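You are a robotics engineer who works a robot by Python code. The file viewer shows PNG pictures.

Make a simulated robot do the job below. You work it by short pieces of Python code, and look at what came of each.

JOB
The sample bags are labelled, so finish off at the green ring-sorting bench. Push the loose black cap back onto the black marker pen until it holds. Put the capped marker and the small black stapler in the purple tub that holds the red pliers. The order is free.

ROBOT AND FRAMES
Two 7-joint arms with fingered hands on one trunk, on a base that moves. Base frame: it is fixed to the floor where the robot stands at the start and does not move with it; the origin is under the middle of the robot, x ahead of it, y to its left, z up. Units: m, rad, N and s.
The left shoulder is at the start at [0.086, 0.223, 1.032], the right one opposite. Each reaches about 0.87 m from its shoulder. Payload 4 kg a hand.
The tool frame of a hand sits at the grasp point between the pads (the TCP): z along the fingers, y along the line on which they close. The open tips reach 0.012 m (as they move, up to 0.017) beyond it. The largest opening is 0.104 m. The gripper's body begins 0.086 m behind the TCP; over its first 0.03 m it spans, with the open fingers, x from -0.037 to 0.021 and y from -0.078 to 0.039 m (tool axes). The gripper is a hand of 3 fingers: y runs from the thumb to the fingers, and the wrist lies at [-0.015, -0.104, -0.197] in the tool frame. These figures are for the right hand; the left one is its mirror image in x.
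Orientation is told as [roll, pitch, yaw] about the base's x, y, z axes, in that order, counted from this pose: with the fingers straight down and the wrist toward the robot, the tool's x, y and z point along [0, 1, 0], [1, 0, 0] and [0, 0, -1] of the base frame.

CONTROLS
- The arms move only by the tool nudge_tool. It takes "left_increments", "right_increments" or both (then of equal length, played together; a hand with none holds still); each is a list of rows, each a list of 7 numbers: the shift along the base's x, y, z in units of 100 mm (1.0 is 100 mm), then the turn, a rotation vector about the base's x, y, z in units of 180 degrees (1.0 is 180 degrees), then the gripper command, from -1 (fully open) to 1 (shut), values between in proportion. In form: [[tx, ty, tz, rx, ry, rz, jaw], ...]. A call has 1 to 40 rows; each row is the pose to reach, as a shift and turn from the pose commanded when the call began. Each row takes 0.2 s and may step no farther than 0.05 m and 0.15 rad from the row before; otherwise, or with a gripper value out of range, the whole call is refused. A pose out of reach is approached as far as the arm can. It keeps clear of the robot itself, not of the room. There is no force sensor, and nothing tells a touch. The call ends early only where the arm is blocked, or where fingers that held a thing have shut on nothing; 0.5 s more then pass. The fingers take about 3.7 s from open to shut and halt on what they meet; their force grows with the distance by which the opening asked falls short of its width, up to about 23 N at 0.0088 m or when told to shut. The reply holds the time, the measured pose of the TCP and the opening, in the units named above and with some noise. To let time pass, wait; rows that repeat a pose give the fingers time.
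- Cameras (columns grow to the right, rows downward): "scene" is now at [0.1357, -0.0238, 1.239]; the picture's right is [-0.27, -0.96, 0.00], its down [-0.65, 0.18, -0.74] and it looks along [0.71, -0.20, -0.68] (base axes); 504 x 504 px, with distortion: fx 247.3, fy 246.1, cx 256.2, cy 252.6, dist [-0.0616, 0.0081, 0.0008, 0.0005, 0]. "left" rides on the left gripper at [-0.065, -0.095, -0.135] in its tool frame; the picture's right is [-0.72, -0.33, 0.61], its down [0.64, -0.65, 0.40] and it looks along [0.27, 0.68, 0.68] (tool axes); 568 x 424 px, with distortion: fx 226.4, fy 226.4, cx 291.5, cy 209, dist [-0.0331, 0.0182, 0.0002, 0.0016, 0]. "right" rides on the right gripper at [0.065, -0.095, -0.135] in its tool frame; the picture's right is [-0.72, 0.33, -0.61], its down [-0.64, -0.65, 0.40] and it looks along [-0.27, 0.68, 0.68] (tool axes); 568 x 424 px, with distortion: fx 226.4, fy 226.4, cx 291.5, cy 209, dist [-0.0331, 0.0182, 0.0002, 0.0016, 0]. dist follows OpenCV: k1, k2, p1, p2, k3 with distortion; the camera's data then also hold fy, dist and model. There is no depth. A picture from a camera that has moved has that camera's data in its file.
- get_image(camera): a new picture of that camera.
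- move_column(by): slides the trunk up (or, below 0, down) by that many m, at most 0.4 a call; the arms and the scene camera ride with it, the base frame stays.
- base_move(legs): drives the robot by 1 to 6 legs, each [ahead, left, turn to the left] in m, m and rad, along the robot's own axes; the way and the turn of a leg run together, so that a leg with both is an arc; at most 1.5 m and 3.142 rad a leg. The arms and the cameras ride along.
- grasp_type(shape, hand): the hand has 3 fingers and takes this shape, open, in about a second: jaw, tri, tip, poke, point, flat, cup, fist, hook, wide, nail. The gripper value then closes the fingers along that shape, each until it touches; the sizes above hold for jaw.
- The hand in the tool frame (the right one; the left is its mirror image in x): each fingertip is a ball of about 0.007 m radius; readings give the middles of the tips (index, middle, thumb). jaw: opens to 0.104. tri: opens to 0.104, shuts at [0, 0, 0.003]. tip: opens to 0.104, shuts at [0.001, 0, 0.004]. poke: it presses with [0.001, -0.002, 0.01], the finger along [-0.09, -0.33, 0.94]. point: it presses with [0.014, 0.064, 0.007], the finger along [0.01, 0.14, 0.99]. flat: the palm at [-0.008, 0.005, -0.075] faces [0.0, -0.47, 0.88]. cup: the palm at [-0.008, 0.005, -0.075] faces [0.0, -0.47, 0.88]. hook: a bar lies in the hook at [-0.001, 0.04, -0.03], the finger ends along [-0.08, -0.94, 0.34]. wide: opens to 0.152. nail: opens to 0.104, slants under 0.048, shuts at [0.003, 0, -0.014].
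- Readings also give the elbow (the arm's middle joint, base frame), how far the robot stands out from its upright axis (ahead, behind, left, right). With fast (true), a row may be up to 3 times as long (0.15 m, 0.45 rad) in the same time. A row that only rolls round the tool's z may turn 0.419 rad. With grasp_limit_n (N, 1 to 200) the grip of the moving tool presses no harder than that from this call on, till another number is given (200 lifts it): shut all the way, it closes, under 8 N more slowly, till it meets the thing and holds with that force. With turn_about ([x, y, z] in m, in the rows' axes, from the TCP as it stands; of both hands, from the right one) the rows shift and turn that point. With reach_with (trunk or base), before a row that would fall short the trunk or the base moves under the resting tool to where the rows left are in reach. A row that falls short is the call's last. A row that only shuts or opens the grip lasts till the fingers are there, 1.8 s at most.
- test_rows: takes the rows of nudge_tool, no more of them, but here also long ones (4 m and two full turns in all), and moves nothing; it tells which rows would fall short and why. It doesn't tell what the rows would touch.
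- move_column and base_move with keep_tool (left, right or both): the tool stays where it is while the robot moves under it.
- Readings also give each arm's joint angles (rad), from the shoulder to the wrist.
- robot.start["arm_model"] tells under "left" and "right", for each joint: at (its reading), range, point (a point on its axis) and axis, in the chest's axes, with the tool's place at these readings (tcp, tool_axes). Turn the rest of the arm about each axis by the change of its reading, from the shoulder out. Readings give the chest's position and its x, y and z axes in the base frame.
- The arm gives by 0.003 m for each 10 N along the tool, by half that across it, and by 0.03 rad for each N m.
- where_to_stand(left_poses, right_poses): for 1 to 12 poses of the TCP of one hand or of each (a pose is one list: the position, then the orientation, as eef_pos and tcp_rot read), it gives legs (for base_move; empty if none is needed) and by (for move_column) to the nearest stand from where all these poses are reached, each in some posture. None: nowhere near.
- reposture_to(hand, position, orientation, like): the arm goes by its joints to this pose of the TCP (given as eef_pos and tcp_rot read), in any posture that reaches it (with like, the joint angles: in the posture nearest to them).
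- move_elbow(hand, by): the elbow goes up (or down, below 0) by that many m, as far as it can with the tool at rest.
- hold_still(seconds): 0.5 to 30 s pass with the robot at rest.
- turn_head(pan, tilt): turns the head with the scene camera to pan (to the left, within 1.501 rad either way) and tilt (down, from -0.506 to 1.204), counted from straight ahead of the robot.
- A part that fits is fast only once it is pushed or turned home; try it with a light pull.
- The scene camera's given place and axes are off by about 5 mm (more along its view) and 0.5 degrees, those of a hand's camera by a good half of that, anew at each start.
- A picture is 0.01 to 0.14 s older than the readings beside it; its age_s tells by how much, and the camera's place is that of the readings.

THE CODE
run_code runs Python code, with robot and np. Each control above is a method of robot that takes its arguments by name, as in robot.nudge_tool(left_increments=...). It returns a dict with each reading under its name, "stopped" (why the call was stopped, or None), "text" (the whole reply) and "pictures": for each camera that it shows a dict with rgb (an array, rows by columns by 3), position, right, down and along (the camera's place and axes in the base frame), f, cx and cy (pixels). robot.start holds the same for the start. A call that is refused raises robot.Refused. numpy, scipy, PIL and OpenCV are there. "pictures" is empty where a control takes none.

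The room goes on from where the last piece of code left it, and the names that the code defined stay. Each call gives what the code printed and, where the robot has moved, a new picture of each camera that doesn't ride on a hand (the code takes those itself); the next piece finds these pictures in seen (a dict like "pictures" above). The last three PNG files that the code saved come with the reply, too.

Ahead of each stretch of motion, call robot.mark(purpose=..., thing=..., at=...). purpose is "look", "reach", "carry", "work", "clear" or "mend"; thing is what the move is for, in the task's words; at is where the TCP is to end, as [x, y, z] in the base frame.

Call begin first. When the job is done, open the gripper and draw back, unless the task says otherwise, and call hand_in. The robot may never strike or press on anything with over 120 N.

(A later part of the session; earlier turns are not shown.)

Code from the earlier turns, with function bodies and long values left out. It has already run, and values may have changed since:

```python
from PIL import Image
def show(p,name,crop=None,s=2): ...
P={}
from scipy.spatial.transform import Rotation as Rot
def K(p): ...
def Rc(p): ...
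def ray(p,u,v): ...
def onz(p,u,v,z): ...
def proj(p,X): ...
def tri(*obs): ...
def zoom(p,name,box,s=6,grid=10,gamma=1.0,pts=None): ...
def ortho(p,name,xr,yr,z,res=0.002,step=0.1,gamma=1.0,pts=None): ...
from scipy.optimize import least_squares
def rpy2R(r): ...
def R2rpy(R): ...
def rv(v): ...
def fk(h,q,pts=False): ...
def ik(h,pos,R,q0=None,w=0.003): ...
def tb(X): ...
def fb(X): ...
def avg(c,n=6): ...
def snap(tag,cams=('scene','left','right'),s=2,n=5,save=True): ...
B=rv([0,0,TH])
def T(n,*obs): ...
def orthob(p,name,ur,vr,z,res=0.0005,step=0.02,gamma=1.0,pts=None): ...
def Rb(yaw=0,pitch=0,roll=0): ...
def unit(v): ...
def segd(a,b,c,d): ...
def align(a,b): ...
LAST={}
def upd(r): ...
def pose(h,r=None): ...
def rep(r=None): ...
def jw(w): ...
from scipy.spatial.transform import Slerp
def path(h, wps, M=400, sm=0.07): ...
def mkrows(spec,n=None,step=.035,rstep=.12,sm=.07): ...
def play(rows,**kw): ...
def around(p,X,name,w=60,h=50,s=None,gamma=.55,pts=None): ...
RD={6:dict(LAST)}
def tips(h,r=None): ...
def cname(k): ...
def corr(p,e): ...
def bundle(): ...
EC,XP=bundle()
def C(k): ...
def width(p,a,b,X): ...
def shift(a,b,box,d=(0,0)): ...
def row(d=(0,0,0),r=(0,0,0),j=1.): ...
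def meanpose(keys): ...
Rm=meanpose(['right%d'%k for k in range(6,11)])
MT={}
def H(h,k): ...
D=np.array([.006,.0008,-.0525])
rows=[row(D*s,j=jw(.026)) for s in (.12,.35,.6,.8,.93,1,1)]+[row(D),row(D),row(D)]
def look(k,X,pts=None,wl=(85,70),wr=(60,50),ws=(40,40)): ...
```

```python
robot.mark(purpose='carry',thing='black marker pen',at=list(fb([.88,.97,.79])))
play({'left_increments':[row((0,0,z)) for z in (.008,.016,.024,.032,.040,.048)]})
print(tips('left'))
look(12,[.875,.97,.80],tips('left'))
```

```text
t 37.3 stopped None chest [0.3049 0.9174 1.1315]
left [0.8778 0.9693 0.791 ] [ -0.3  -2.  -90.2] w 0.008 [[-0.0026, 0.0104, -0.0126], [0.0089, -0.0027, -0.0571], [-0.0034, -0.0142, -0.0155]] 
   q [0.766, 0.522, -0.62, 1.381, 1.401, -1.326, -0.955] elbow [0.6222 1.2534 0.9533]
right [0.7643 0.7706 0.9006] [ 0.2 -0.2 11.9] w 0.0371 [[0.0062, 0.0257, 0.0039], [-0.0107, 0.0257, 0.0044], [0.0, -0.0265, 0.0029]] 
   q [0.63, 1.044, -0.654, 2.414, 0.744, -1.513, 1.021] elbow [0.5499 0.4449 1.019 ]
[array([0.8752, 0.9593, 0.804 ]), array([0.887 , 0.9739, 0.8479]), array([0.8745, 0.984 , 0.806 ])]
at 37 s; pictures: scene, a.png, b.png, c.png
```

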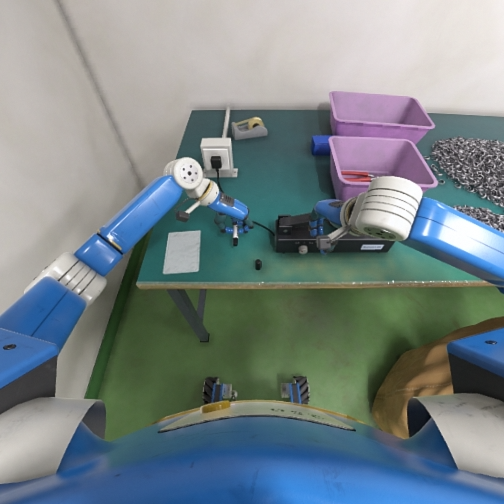

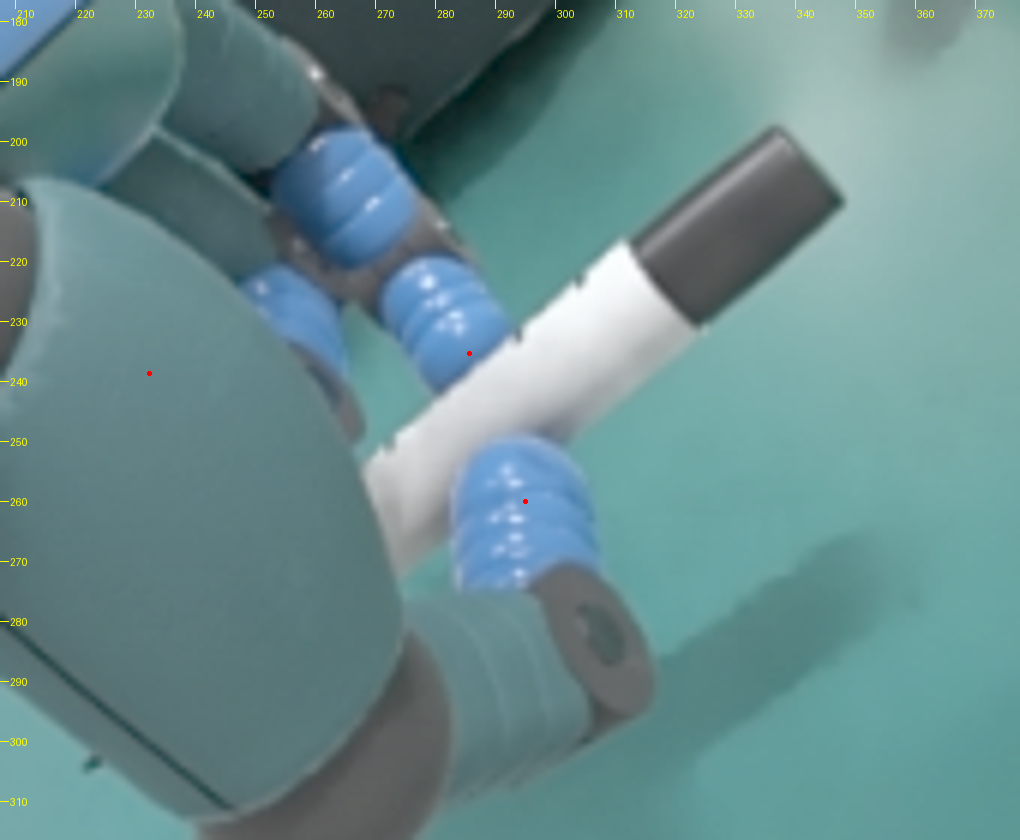

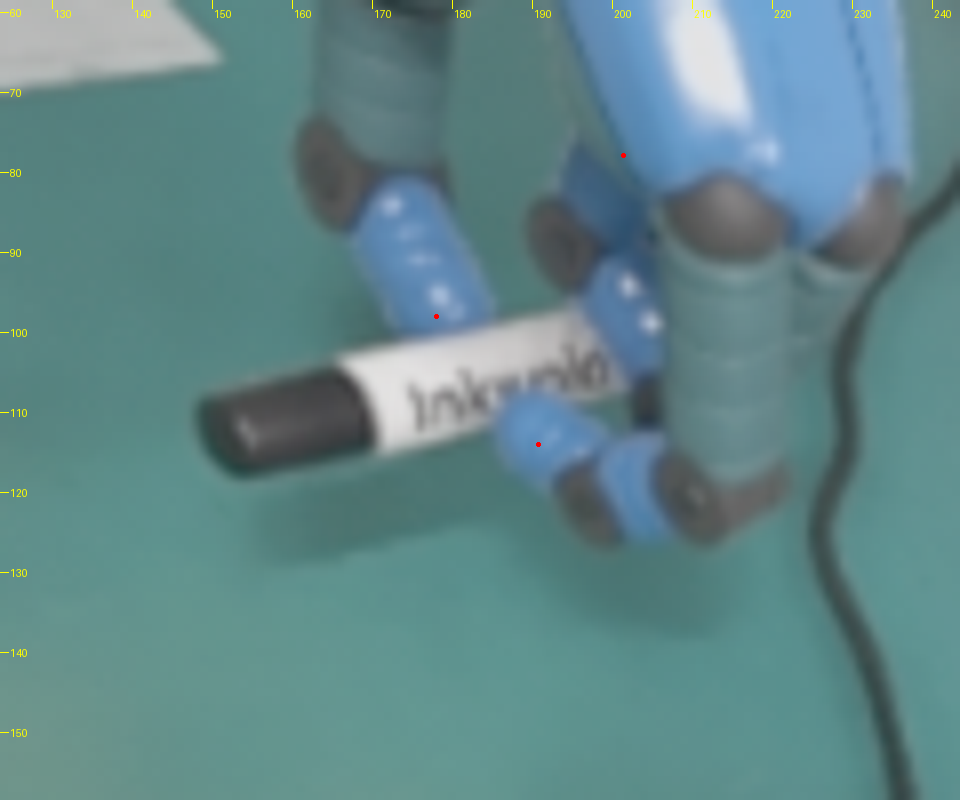

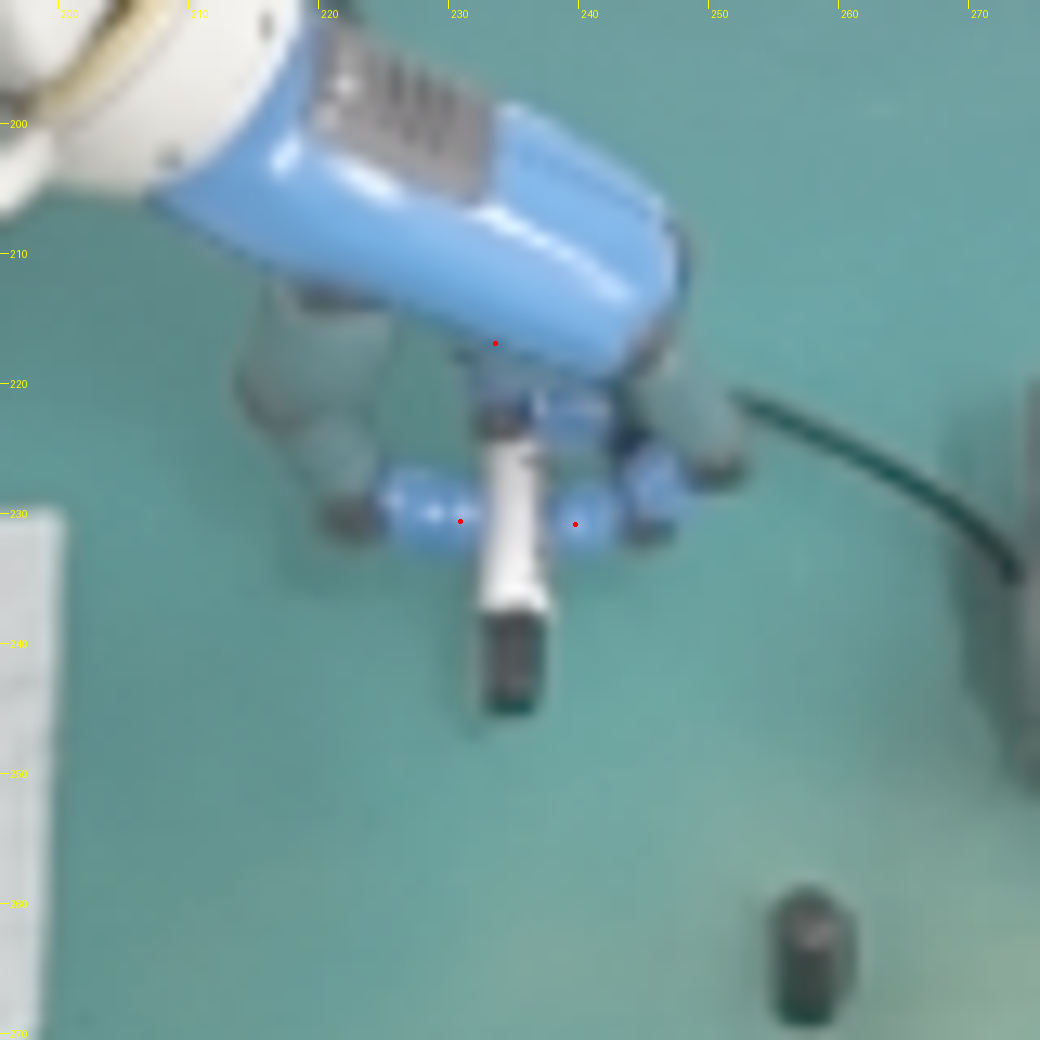

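```python
play({'left_increments':[row((0,0,.002)),row((0,0,.004)),row((0,0,.006))]},grasp_limit_n=12)
print(tips('left'))
look(13,[.875,.97,.81],tips('left'))
```

```text
t 38.2 stopped None chest [0.3049 0.9175 1.1315]
left [0.879  0.9697 0.7968] [ -0.3  -2.  -90.2] w 0.0064 [[-0.0045, 0.0088, -0.0127], [0.0089, -0.0015, -0.0583], [-0.0019, -0.013, -0.0148]] 
   q [0.773, 0.524, -0.618, 1.382, 1.405, -1.333, -0.949] elbow [0.6248 1.2551 0.9544]
right [0.7643 0.7707 0.9007] [ 0.2 -0.2 11.9] w 0.0371 [[0.0062, 0.0257, 0.0039], [-0.0107, 0.0257, 0.0044], [0.0, -0.0265, 0.0029]] 
   q [0.63, 1.044, -0.654, 2.414, 0.744, -1.513, 1.021] elbow [0.5499 0.4449 1.019 ]
[array([0.8746, 0.9614, 0.8098]), array([0.8882, 0.9732, 0.855 ]), array([0.8773, 0.9832, 0.8111])]
at 38 s; pictures: scene, a.png, b.png, c.png
```

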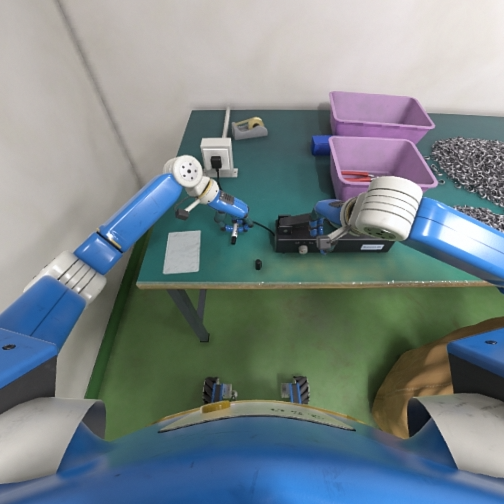

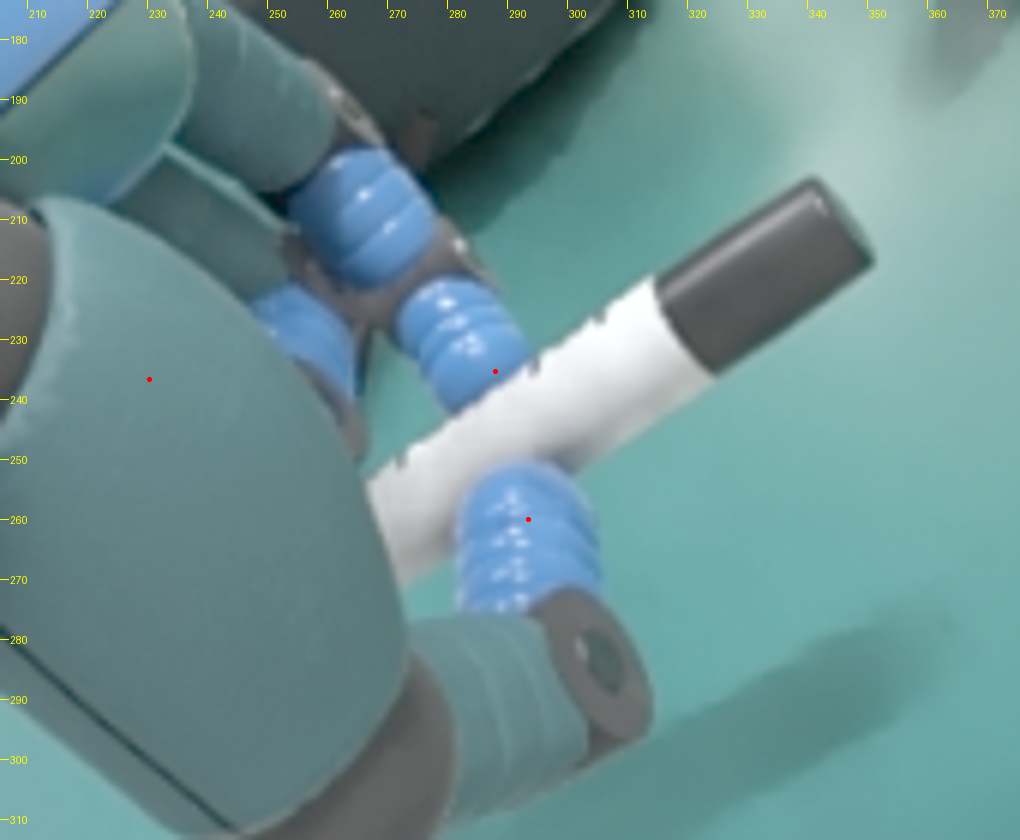

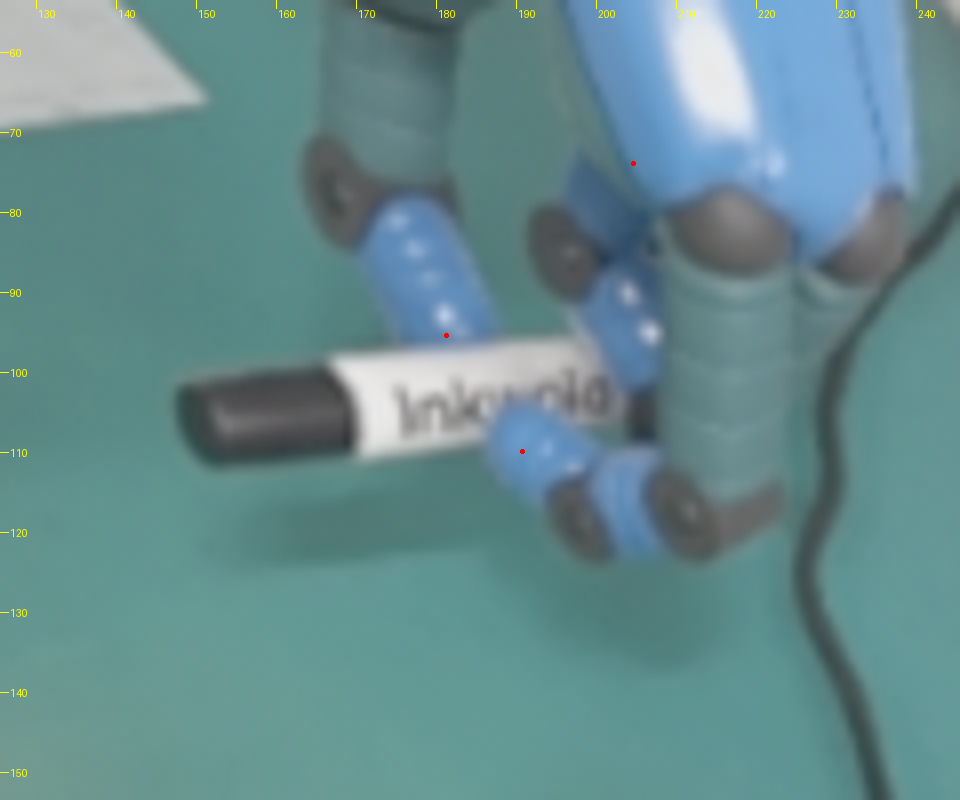

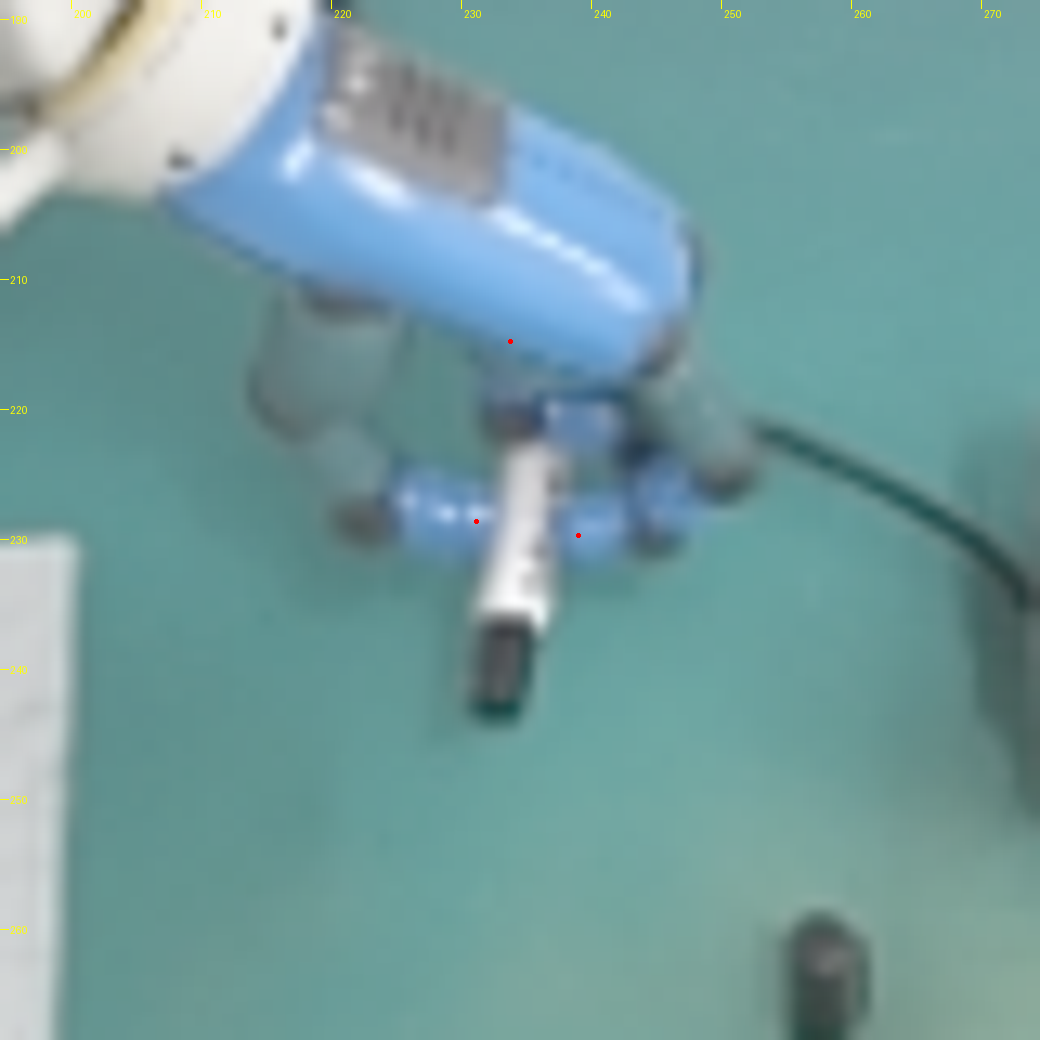

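```python
CH=tb(LAST['chest position'])
RLv=rv([0,-np.pi/2,0])@Rb(-90);print(RLv)
qL=LAST['left_joint angles'];qR=LAST['right_joint angles']
for yw in (0,-15,-30):
    R=rv([0,0,np.radians(yw)])@RLv;p=np.array([.805,1.02,.804])-R@[-.003,-.002,-.015]
    q,e=ik('left',p-CH,R,qL);J=fk('left',q,1)[2]
    print('L',yw,q.round(2),round(e,4),'elbow',J[3]+CH,'wrist',J[5]+CH,'cam',p+R@MT['left'][0])
for dz in (0,.06):
  for yw in (0,20,45,70,90,105):
    q,e=ik('right',np.array([.805,1.02,.92-dz])-CH,Rb(yw),qR);J=fk('right',q,1)[2]
    print('R',dz,yw,q.round(2),round(e,4),'elbow',J[3]+CH)
R=rv([0,0,np.radians(-10)])@RLv;p=np.array([.805,1.02,.825])-R@[-.003,-.002,-.015]
mid=Slerp([0,1],Rot.from_matrix([pose('left')[1],R]))(.5).as_matrix()
rows=mkrows({'left':([(.5,[.85,1.01,.84],mid),(1,p,R)],None),'right':([(.35,[.775,.81,.89],Rb(12)),(.8,[.786,.908,.85],Rb(12)),(1,[.786,.912,.812],Rb(12))],None)})
print(len(rows['left_increments']),robot.test_rows(**rows)['text'])
for yw in (20,45,90): print(yw,robot.test_rows(**mkrows({'right':([(1,[.805,1.02,.92],Rb(yw))],None)}))['text'])
```

```text
[[ 0.  0.  1.]
 [ 0. -1.  0.]
 [ 1.  0. -0.]]
L 0 [-0.11  0.58 -0.57  1.98  0.6   0.02 -1.75] 0.0001 elbow [0.361  1.3058 0.8558] wrist [0.6227 1.1224 0.8222] cam [0.685  1.113  0.7427]
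L -15 [ 0.2   0.94 -0.9   1.91  0.64  0.29 -1.48] 0.0001 elbow [0.4483 1.3848 0.9342] wrist [0.6554 1.166  0.8222] cam [0.7132 1.1408 0.7427]
L -30 [ 0.51  1.07 -1.22  1.78  0.46  0.56 -1.14] 0.0001 elbow [0.5128 1.3991 0.993 ] wrist [0.6983 1.1998 0.8222] cam [0.7476 1.1605 0.7427]
R 0 0 [ 1.11  0.23 -0.97  1.83  0.49 -1.89  1.36] 0.0001 elbow [0.683  0.7024 1.0098]
R 0 20 [ 1.09  0.34 -0.95  1.89  0.6  -1.66  1.07] 0.0001 elbow [0.6827 0.6677 1.012 ]
R 0 45 [ 1.06  0.43 -0.91  1.88  0.82 -1.41  0.63] 0.0001 elbow [0.6795 0.637  1.0153]
R 0 70 [ 1.04  0.43 -0.83  1.77  1.11 -1.31  0.08] 0.0001 elbow [0.6762 0.6333 1.0099]
R 0 90 [ 1.02  0.36 -0.74  1.63  1.3  -1.4  -0.39] 0.0001 elbow [0.6752 0.6537 1.    ]
R 0 105 [ 1.03  0.28 -0.68  1.49  1.39 -1.52 -0.7 ] 0.0001 elbow [0.677  0.6772 0.9986]
R 0.06 0 [ 0.99  0.22 -1.04  1.79  0.37 -1.8   1.36] 0.0001 elbow [0.6643 0.6963 0.9746]
R 0.06 20 [ 0.98  0.33 -1.02  1.86  0.49 -1.57  1.06] 0.0 elbow [0.6641 0.6623 0.9778]
R 0.06 45 [ 0.97  0.42 -0.98  1.84  0.72 -1.31  0.62] 0.0001 elbow [0.6632 0.6322 0.9854]
R 0.06 70 [ 0.95  0.43 -0.91  1.73  1.04 -1.2   0.03] 0.0001 elbow [0.6618 0.6282 0.9844]
R 0.06 90 [ 0.94  0.35 -0.81  1.59  1.25 -1.3  -0.45] 0.0001 elbow [0.6603 0.6492 0.9746]
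R 0.06 105 [ 0.95  0.27 -0.74  1.46  1.35 -1.44 -0.78] 0.0002 elbow [0.6625 0.6733 0.9733]
18 every row is in reach
left fingertips at the last pose, as now bent (base frame): [[1.148, 0.59, 0.822], [1.117, 0.625, 0.835], [1.159, 0.609, 0.824]]
right fingertips at the last pose, as now bent (base frame): [[1.119, 0.511, 0.808], [1.115, 0.494, 0.809], [1.066, 0.516, 0.81]]
20 every row is in reach
right fingertips at the last pose, as now bent (base frame): [[1.18, 0.605, 0.916], [1.179, 0.588, 0.917], [1.127, 0.603, 0.918]]
45 every row is in reach
right fingertips at the last pose, as now bent (base frame): [[1.176, 0.616, 0.916], [1.182, 0.6, 0.917], [1.128, 0.591, 0.918]]
90 every row is in reach
right fingertips at the last pose, as now bent (base frame): [[1.159, 0.627, 0.916], [1.174, 0.62, 0.917], [1.143, 0.576, 0.918]]
at 38 s; pictures: scene
```

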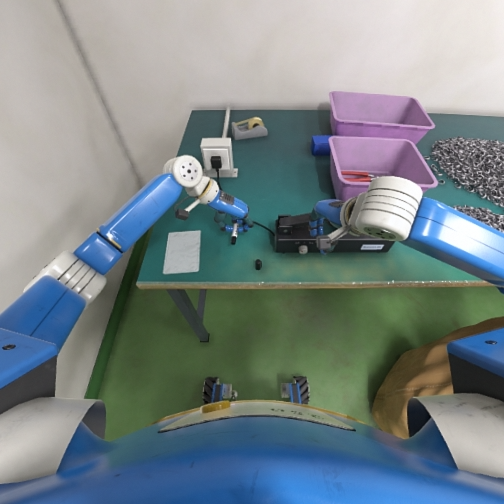

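```python
R=rv([0,0,np.radians(-12)])@rv([np.radians(-4),0,0])@RLv;p=np.array([.79,1.035,.825])-R@[-.003,-.002,-.015]
print(R[:,0],'cam',p+R@MT['left'][0])
mid=Slerp([0,1],Rot.from_matrix([pose('left')[1],R]))(.5).as_matrix()
robot.mark(purpose='carry',thing='black marker pen, stood tip up for its cap',at=list(fb(p)))
rows=mkrows({'left':([(.5,[.84,1.02,.838],mid),(1,p,R)],None),'right':([(.35,[.775,.81,.89],Rb(12)),(.8,[.786,.905,.85],Rb(12)),(1,[.786,.912,.808],Rb(12))],jw(.03))},n=20)
play(rows,grasp_limit_n=8)
print(tips('left'))
snap(14);RD[14]=dict(LAST)
```

```text
[0.0145 0.0682 0.9976] cam [0.691  1.1465 0.7574]
t 43.3 stopped None chest [0.3034 0.9198 1.1321]
left [0.8057 1.0294 0.8257] [  90.1   -4.  -102.3] w 0.0064 [[-0.0026, 0.0084, -0.0123], [0.0089, -0.0015, -0.0583], [-0.0016, -0.015, -0.0155]] 
   q [0.192, 1.025, -0.939, 1.998, 0.972, 0.372, -1.733] elbow [0.4444 1.4024 0.9566]
right [0.7869 0.911  0.8099] [-0.3  0.5 11.9] w 0.0293 [[0.0061, 0.0217, 0.004], [-0.0115, 0.0215, 0.0038], [-0.0004, -0.0227, 0.0039]] 
   q [0.764, 0.583, -1.021, 2.084, 0.393, -1.555, 1.143] elbow [0.613  0.5671 0.9535]
[array([0.7918, 1.0237, 0.8237]), array([0.7491, 1.0439, 0.8343]), array([0.7937, 1.0472, 0.823 ])]
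at 43 s; pictures: scene, scene.png, left.png, right.png
```

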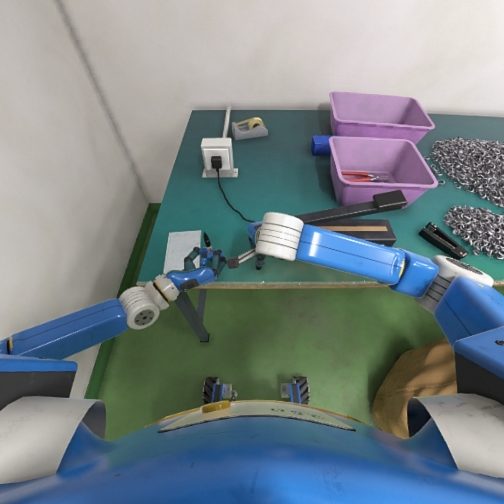

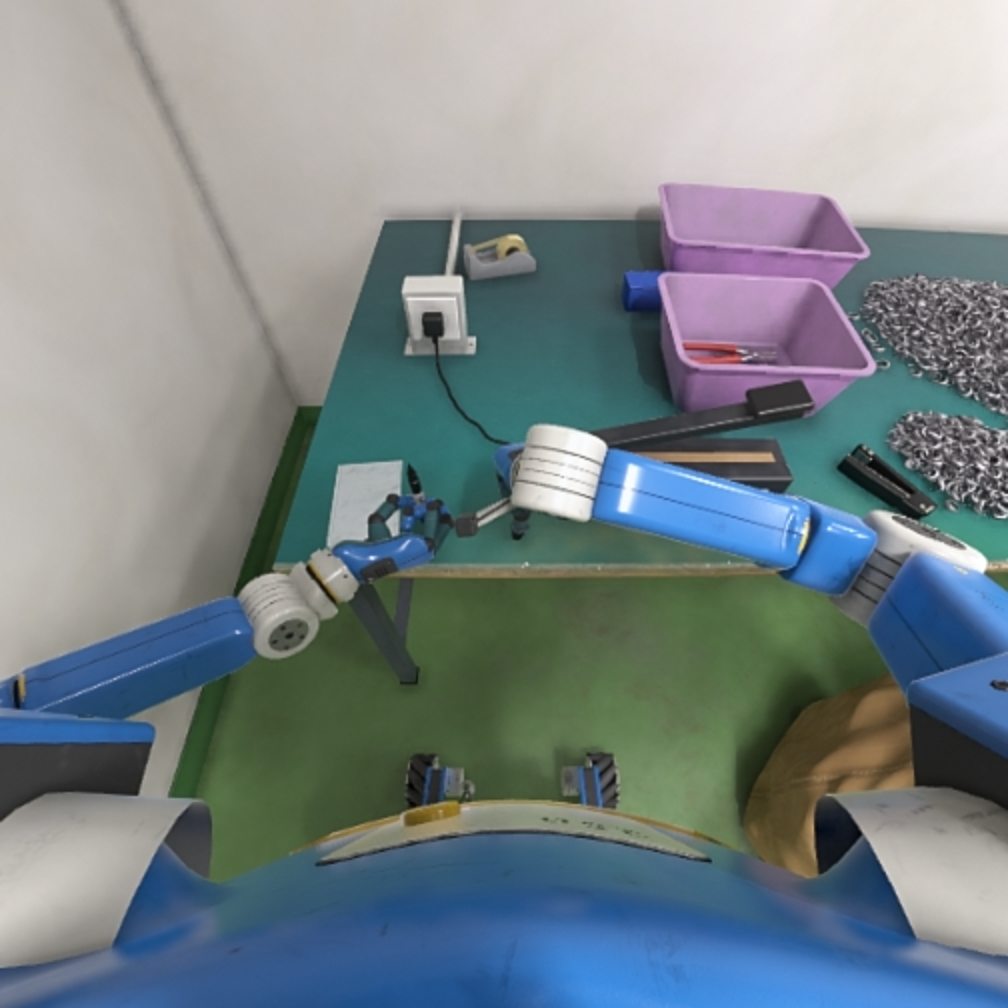

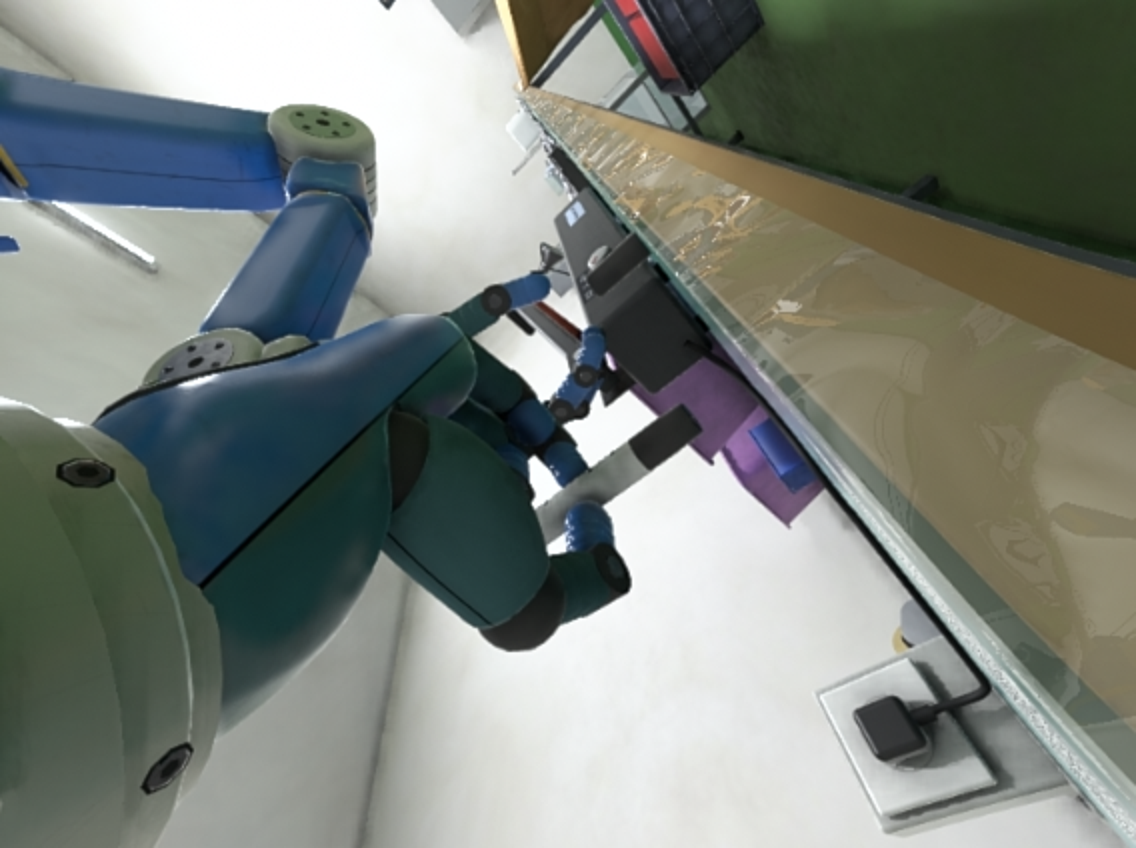

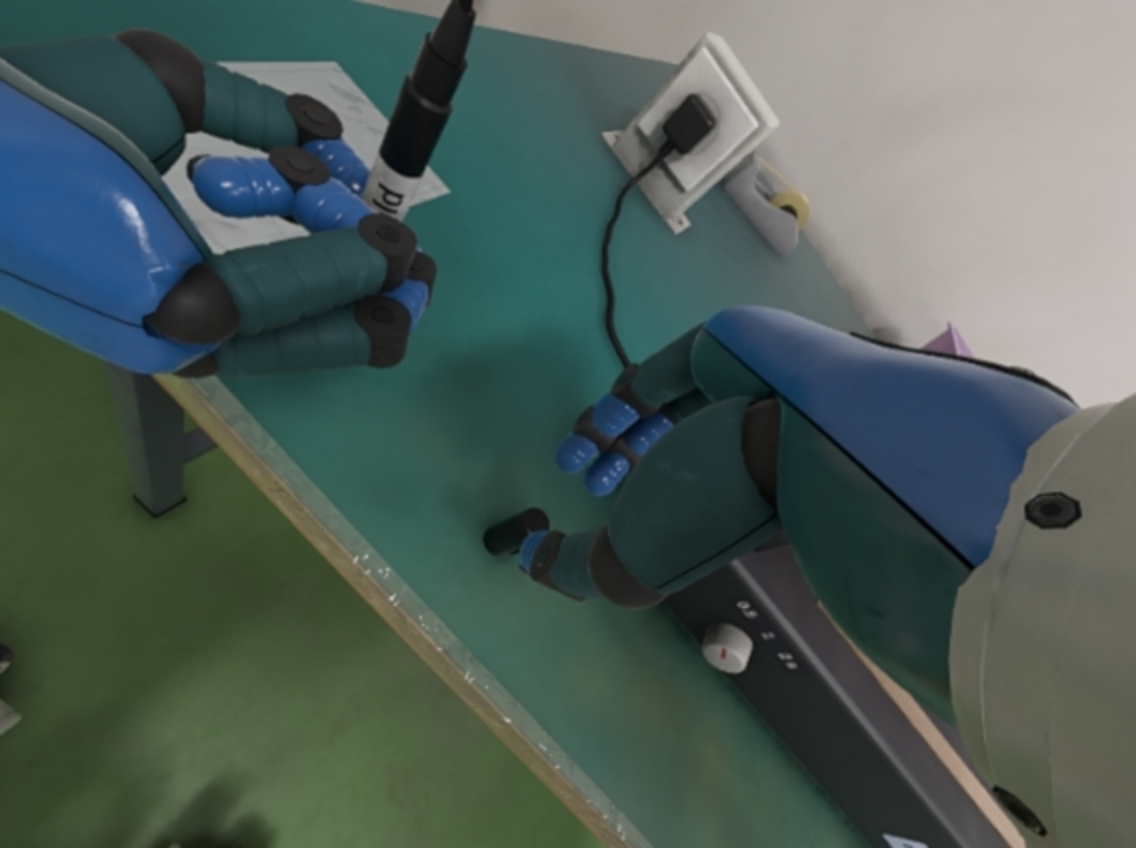

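```python
pts=tips('right')+[XP['ct'],XP['cb']]
pr=lambda p,pts:proj(p,[fb(x) for x in pts])
zoom(P['left14'],'a.png',(245,105,365,280),s=6,gamma=.5,pts=pr(H('left',14),pts))
im=Image.new('RGB',(1300,1000))
zoom(P['right14'],'b.png',(172,0,247,120),s=8,gamma=.45);im.paste(Image.open('b.png'),(0,0))
zoom(P['right14'],'b.png',(235,205,320,300),s=8,gamma=.45,pts=pr(H('right',14),pts));im.paste(Image.open('b.png'),(610,0));im.save('b.png')
zoom(P['scene14'],'c.png',(180,222,235,277),s=18,gamma=.5)
```

```text
at 43 s; pictures: a.png, b.png, c.png
```

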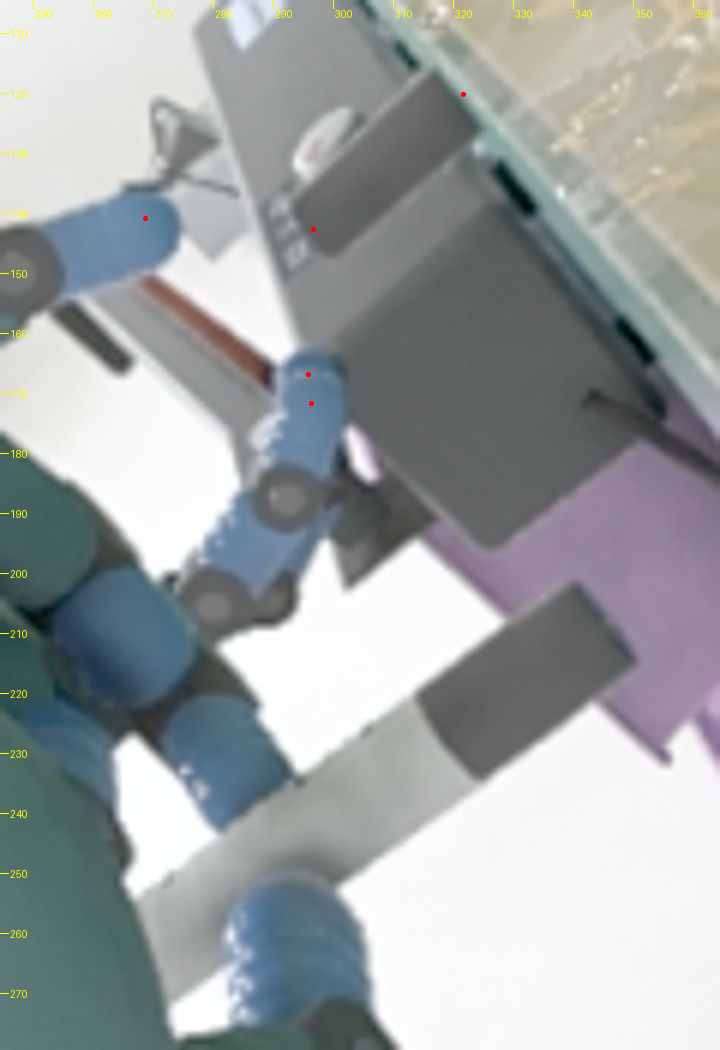

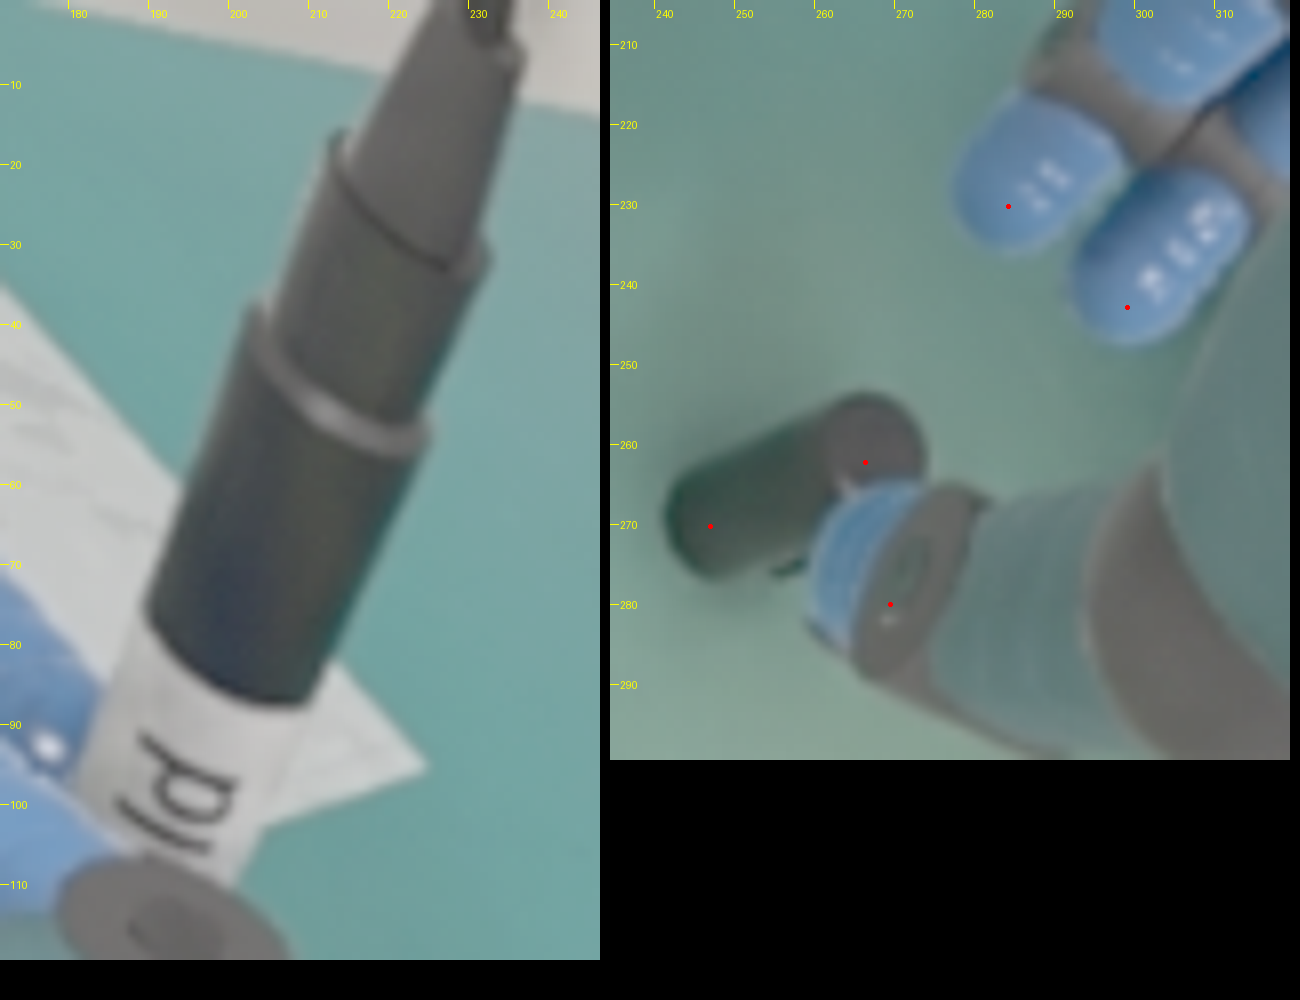

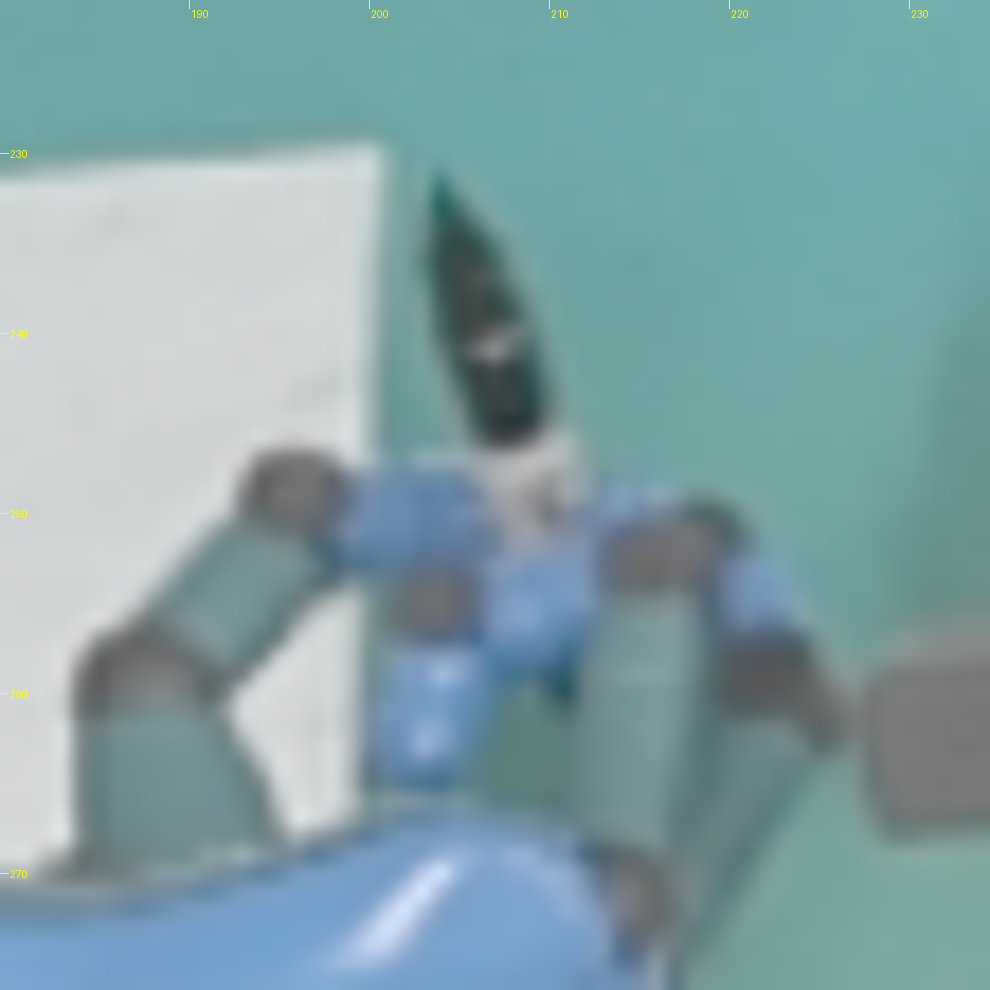

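```python
def fitaxis(obs,x0,known):
    # obs: (cam,u,v,name,sigma); known: name -> distance along the axis; other names are free
    free=sorted({o[3] for o in obs if o[3] not in known})
    def un(x): return x[:3],unit([x[3],x[4],1]),{**known,**dict(zip(free,x[5:]))}
    def f(x):
        p,d,s=un(x);return np.concatenate([(proj(o[0],fb(p+d*s[o[3]]))[0]-o[1:3])/o[4] for o in obs])
    s=least_squares(f,np.r_[x0,0,0,[.05]*len(free)],x_scale=.01);p,d,S=un(s.x)
    sd=np.sqrt(np.diag(np.linalg.pinv(s.jac.T@s.jac)))
    print('p',p,'lean deg',np.degrees(d[:2]).round(2),'sd',sd[:3],np.degrees(sd[3:5]).round(2),{k:round(v,4) for k,v in S.items()},'res',s.fun.round(1));return p,d,S
L,R_,S=H('left',14),H('right',14),C('scene14')
pm,dm,SS=fitaxis([(L,345.5,207.8,'end',1),(L,319.2,227,'w2',1),(L,270.5,262.3,'a',1),(R_,200,80.3,'w1',1.5),(R_,213.9,45.7,'sh',1.5),(R_,222.8,24,'neck',1.5),(R_,231.8,1.5,'cone',1.5),(S,203.8,230.8,'tip',.5),(S,207.8,244.7,'w1',.6),(S,206.6,240.1,'sh',.6)],[.79,1.035,.77],{'end':0,'w2':.0212,'w1':.0765,'tip':.127})
print('barrel',width(R_,(202.4,37.6),(225.4,54),pm+dm*SS['sh']),'neck',width(R_,(212.5,16.5),(233,32),pm+dm*SS['neck']))
T('ct',(L,296,142.3),(R_,267.6,260.5));T('cb',(L,320.8,120.5),(R_,247.4,269.7))
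T('idx',(L,295.8,171.5),(R_,284.9,228.3));T('mid',(L,296,167.5),(R_,299.5,240));print(tips('right'))
```

```text
p [0.7934 1.0337 0.7748] lean deg [-0.68  0.11] sd [0.0013 0.0014 0.0005] [0.88 0.78] {'end': 0, 'w2': 0.0212, 'w1': 0.0765, 'tip': 0.127, 'a': np.float64(0.0683), 'cone': np.float64(0.1223), 'neck': np.float64(0.1114), 'sh': np.float64(0.0985)} res [-0.2  0.3  0.6 -0.7 -0.4 -0.6 -0.4 -0.8 -0.7  0.8 -0.2 -0.1 -0.  -0.   0.8  0.4 -0.1 -1.  -0.6 -2.5]
barrel 0.012796809646644574 neck 0.010688783908784983
ct [0.7864 0.9102 0.786 ] [array([0.3, 1.1]), array([-0.6,  1.3])]
cb [0.7861 0.9104 0.7516] [array([0.1, 0.4]), array([-0.2,  0.4])]
idx [0.8068 0.922  0.8066] [array([0.1, 0.9]), array([-0.4,  1.1])]
mid [0.8112 0.9055 0.8066] [array([0.1, 0.7]), array([-0.4,  0.9])]
[array([0.8068, 0.9214, 0.8057]), array([0.8103, 0.9042, 0.806 ]), array([0.7647, 0.9059, 0.8062])]
at 43 s; pictures: none, as the robot has not moved
```

```python
RR=Rb(12);tR=np.array([.7863,.9101,.7795])-RR@[-.0022,.0013,0]
pL,RL=pose('left')
robot.mark(purpose='reach',thing='loose black cap',at=list(fb(tR)))
play(mkrows({'left':([(1,pL+[0,0,-.0240],RL)],None),'right':([(1,tR,RR)],None)},n=6))
print(tips('right'),tR)
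def look2(k,boxes,pts=None,g=.5):
    snap(k,save=False);RD[k]=dict(LAST)
    for (c,X,w,h),n in zip(boxes,'abc'):
        p=C('scene%d'%k) if c=='scene' else H(c,k);around(p,X,n+'.png',w,h,gamma=g,pts=pts)
look2(15,[('right',[.786,.91,.775],55,50)],tips('right')+[XP['ct'],XP['cb']])
show(P['right15'],'b.png');show(P['left15'],'c.png')
```

```text
t 44.9 stopped None chest [0.3034 0.9197 1.1323]
left [0.8062 1.0312 0.8017] [  90.1   -3.9 -102.3] w 0.0064 [[-0.0026, 0.0084, -0.0123], [0.0089, -0.0015, -0.0583], [-0.0016, -0.015, -0.0155]] 
   q [0.222, 1.011, -1.011, 1.929, 0.946, 0.44, -1.717] elbow [0.45   1.3989 0.9565]
right [0.7852 0.9128 0.7775] [-0.1  0.  12.3] w 0.0293 [[0.0061, 0.0217, 0.004], [-0.0115, 0.0215, 0.0038], [-0.0004, -0.0227, 0.0039]] 
   q [0.714, 0.579, -1.063, 2.042, 0.325, -1.475, 1.145] elbow [0.6025 0.5681 0.9389]
[array([0.8051, 0.9234, 0.7735]), array([0.8087, 0.9061, 0.7737]), array([0.7631, 0.9076, 0.7736])] [0.7846 0.912  0.7795]
at 45 s; pictures: scene, a.png, b.png, c.png
```

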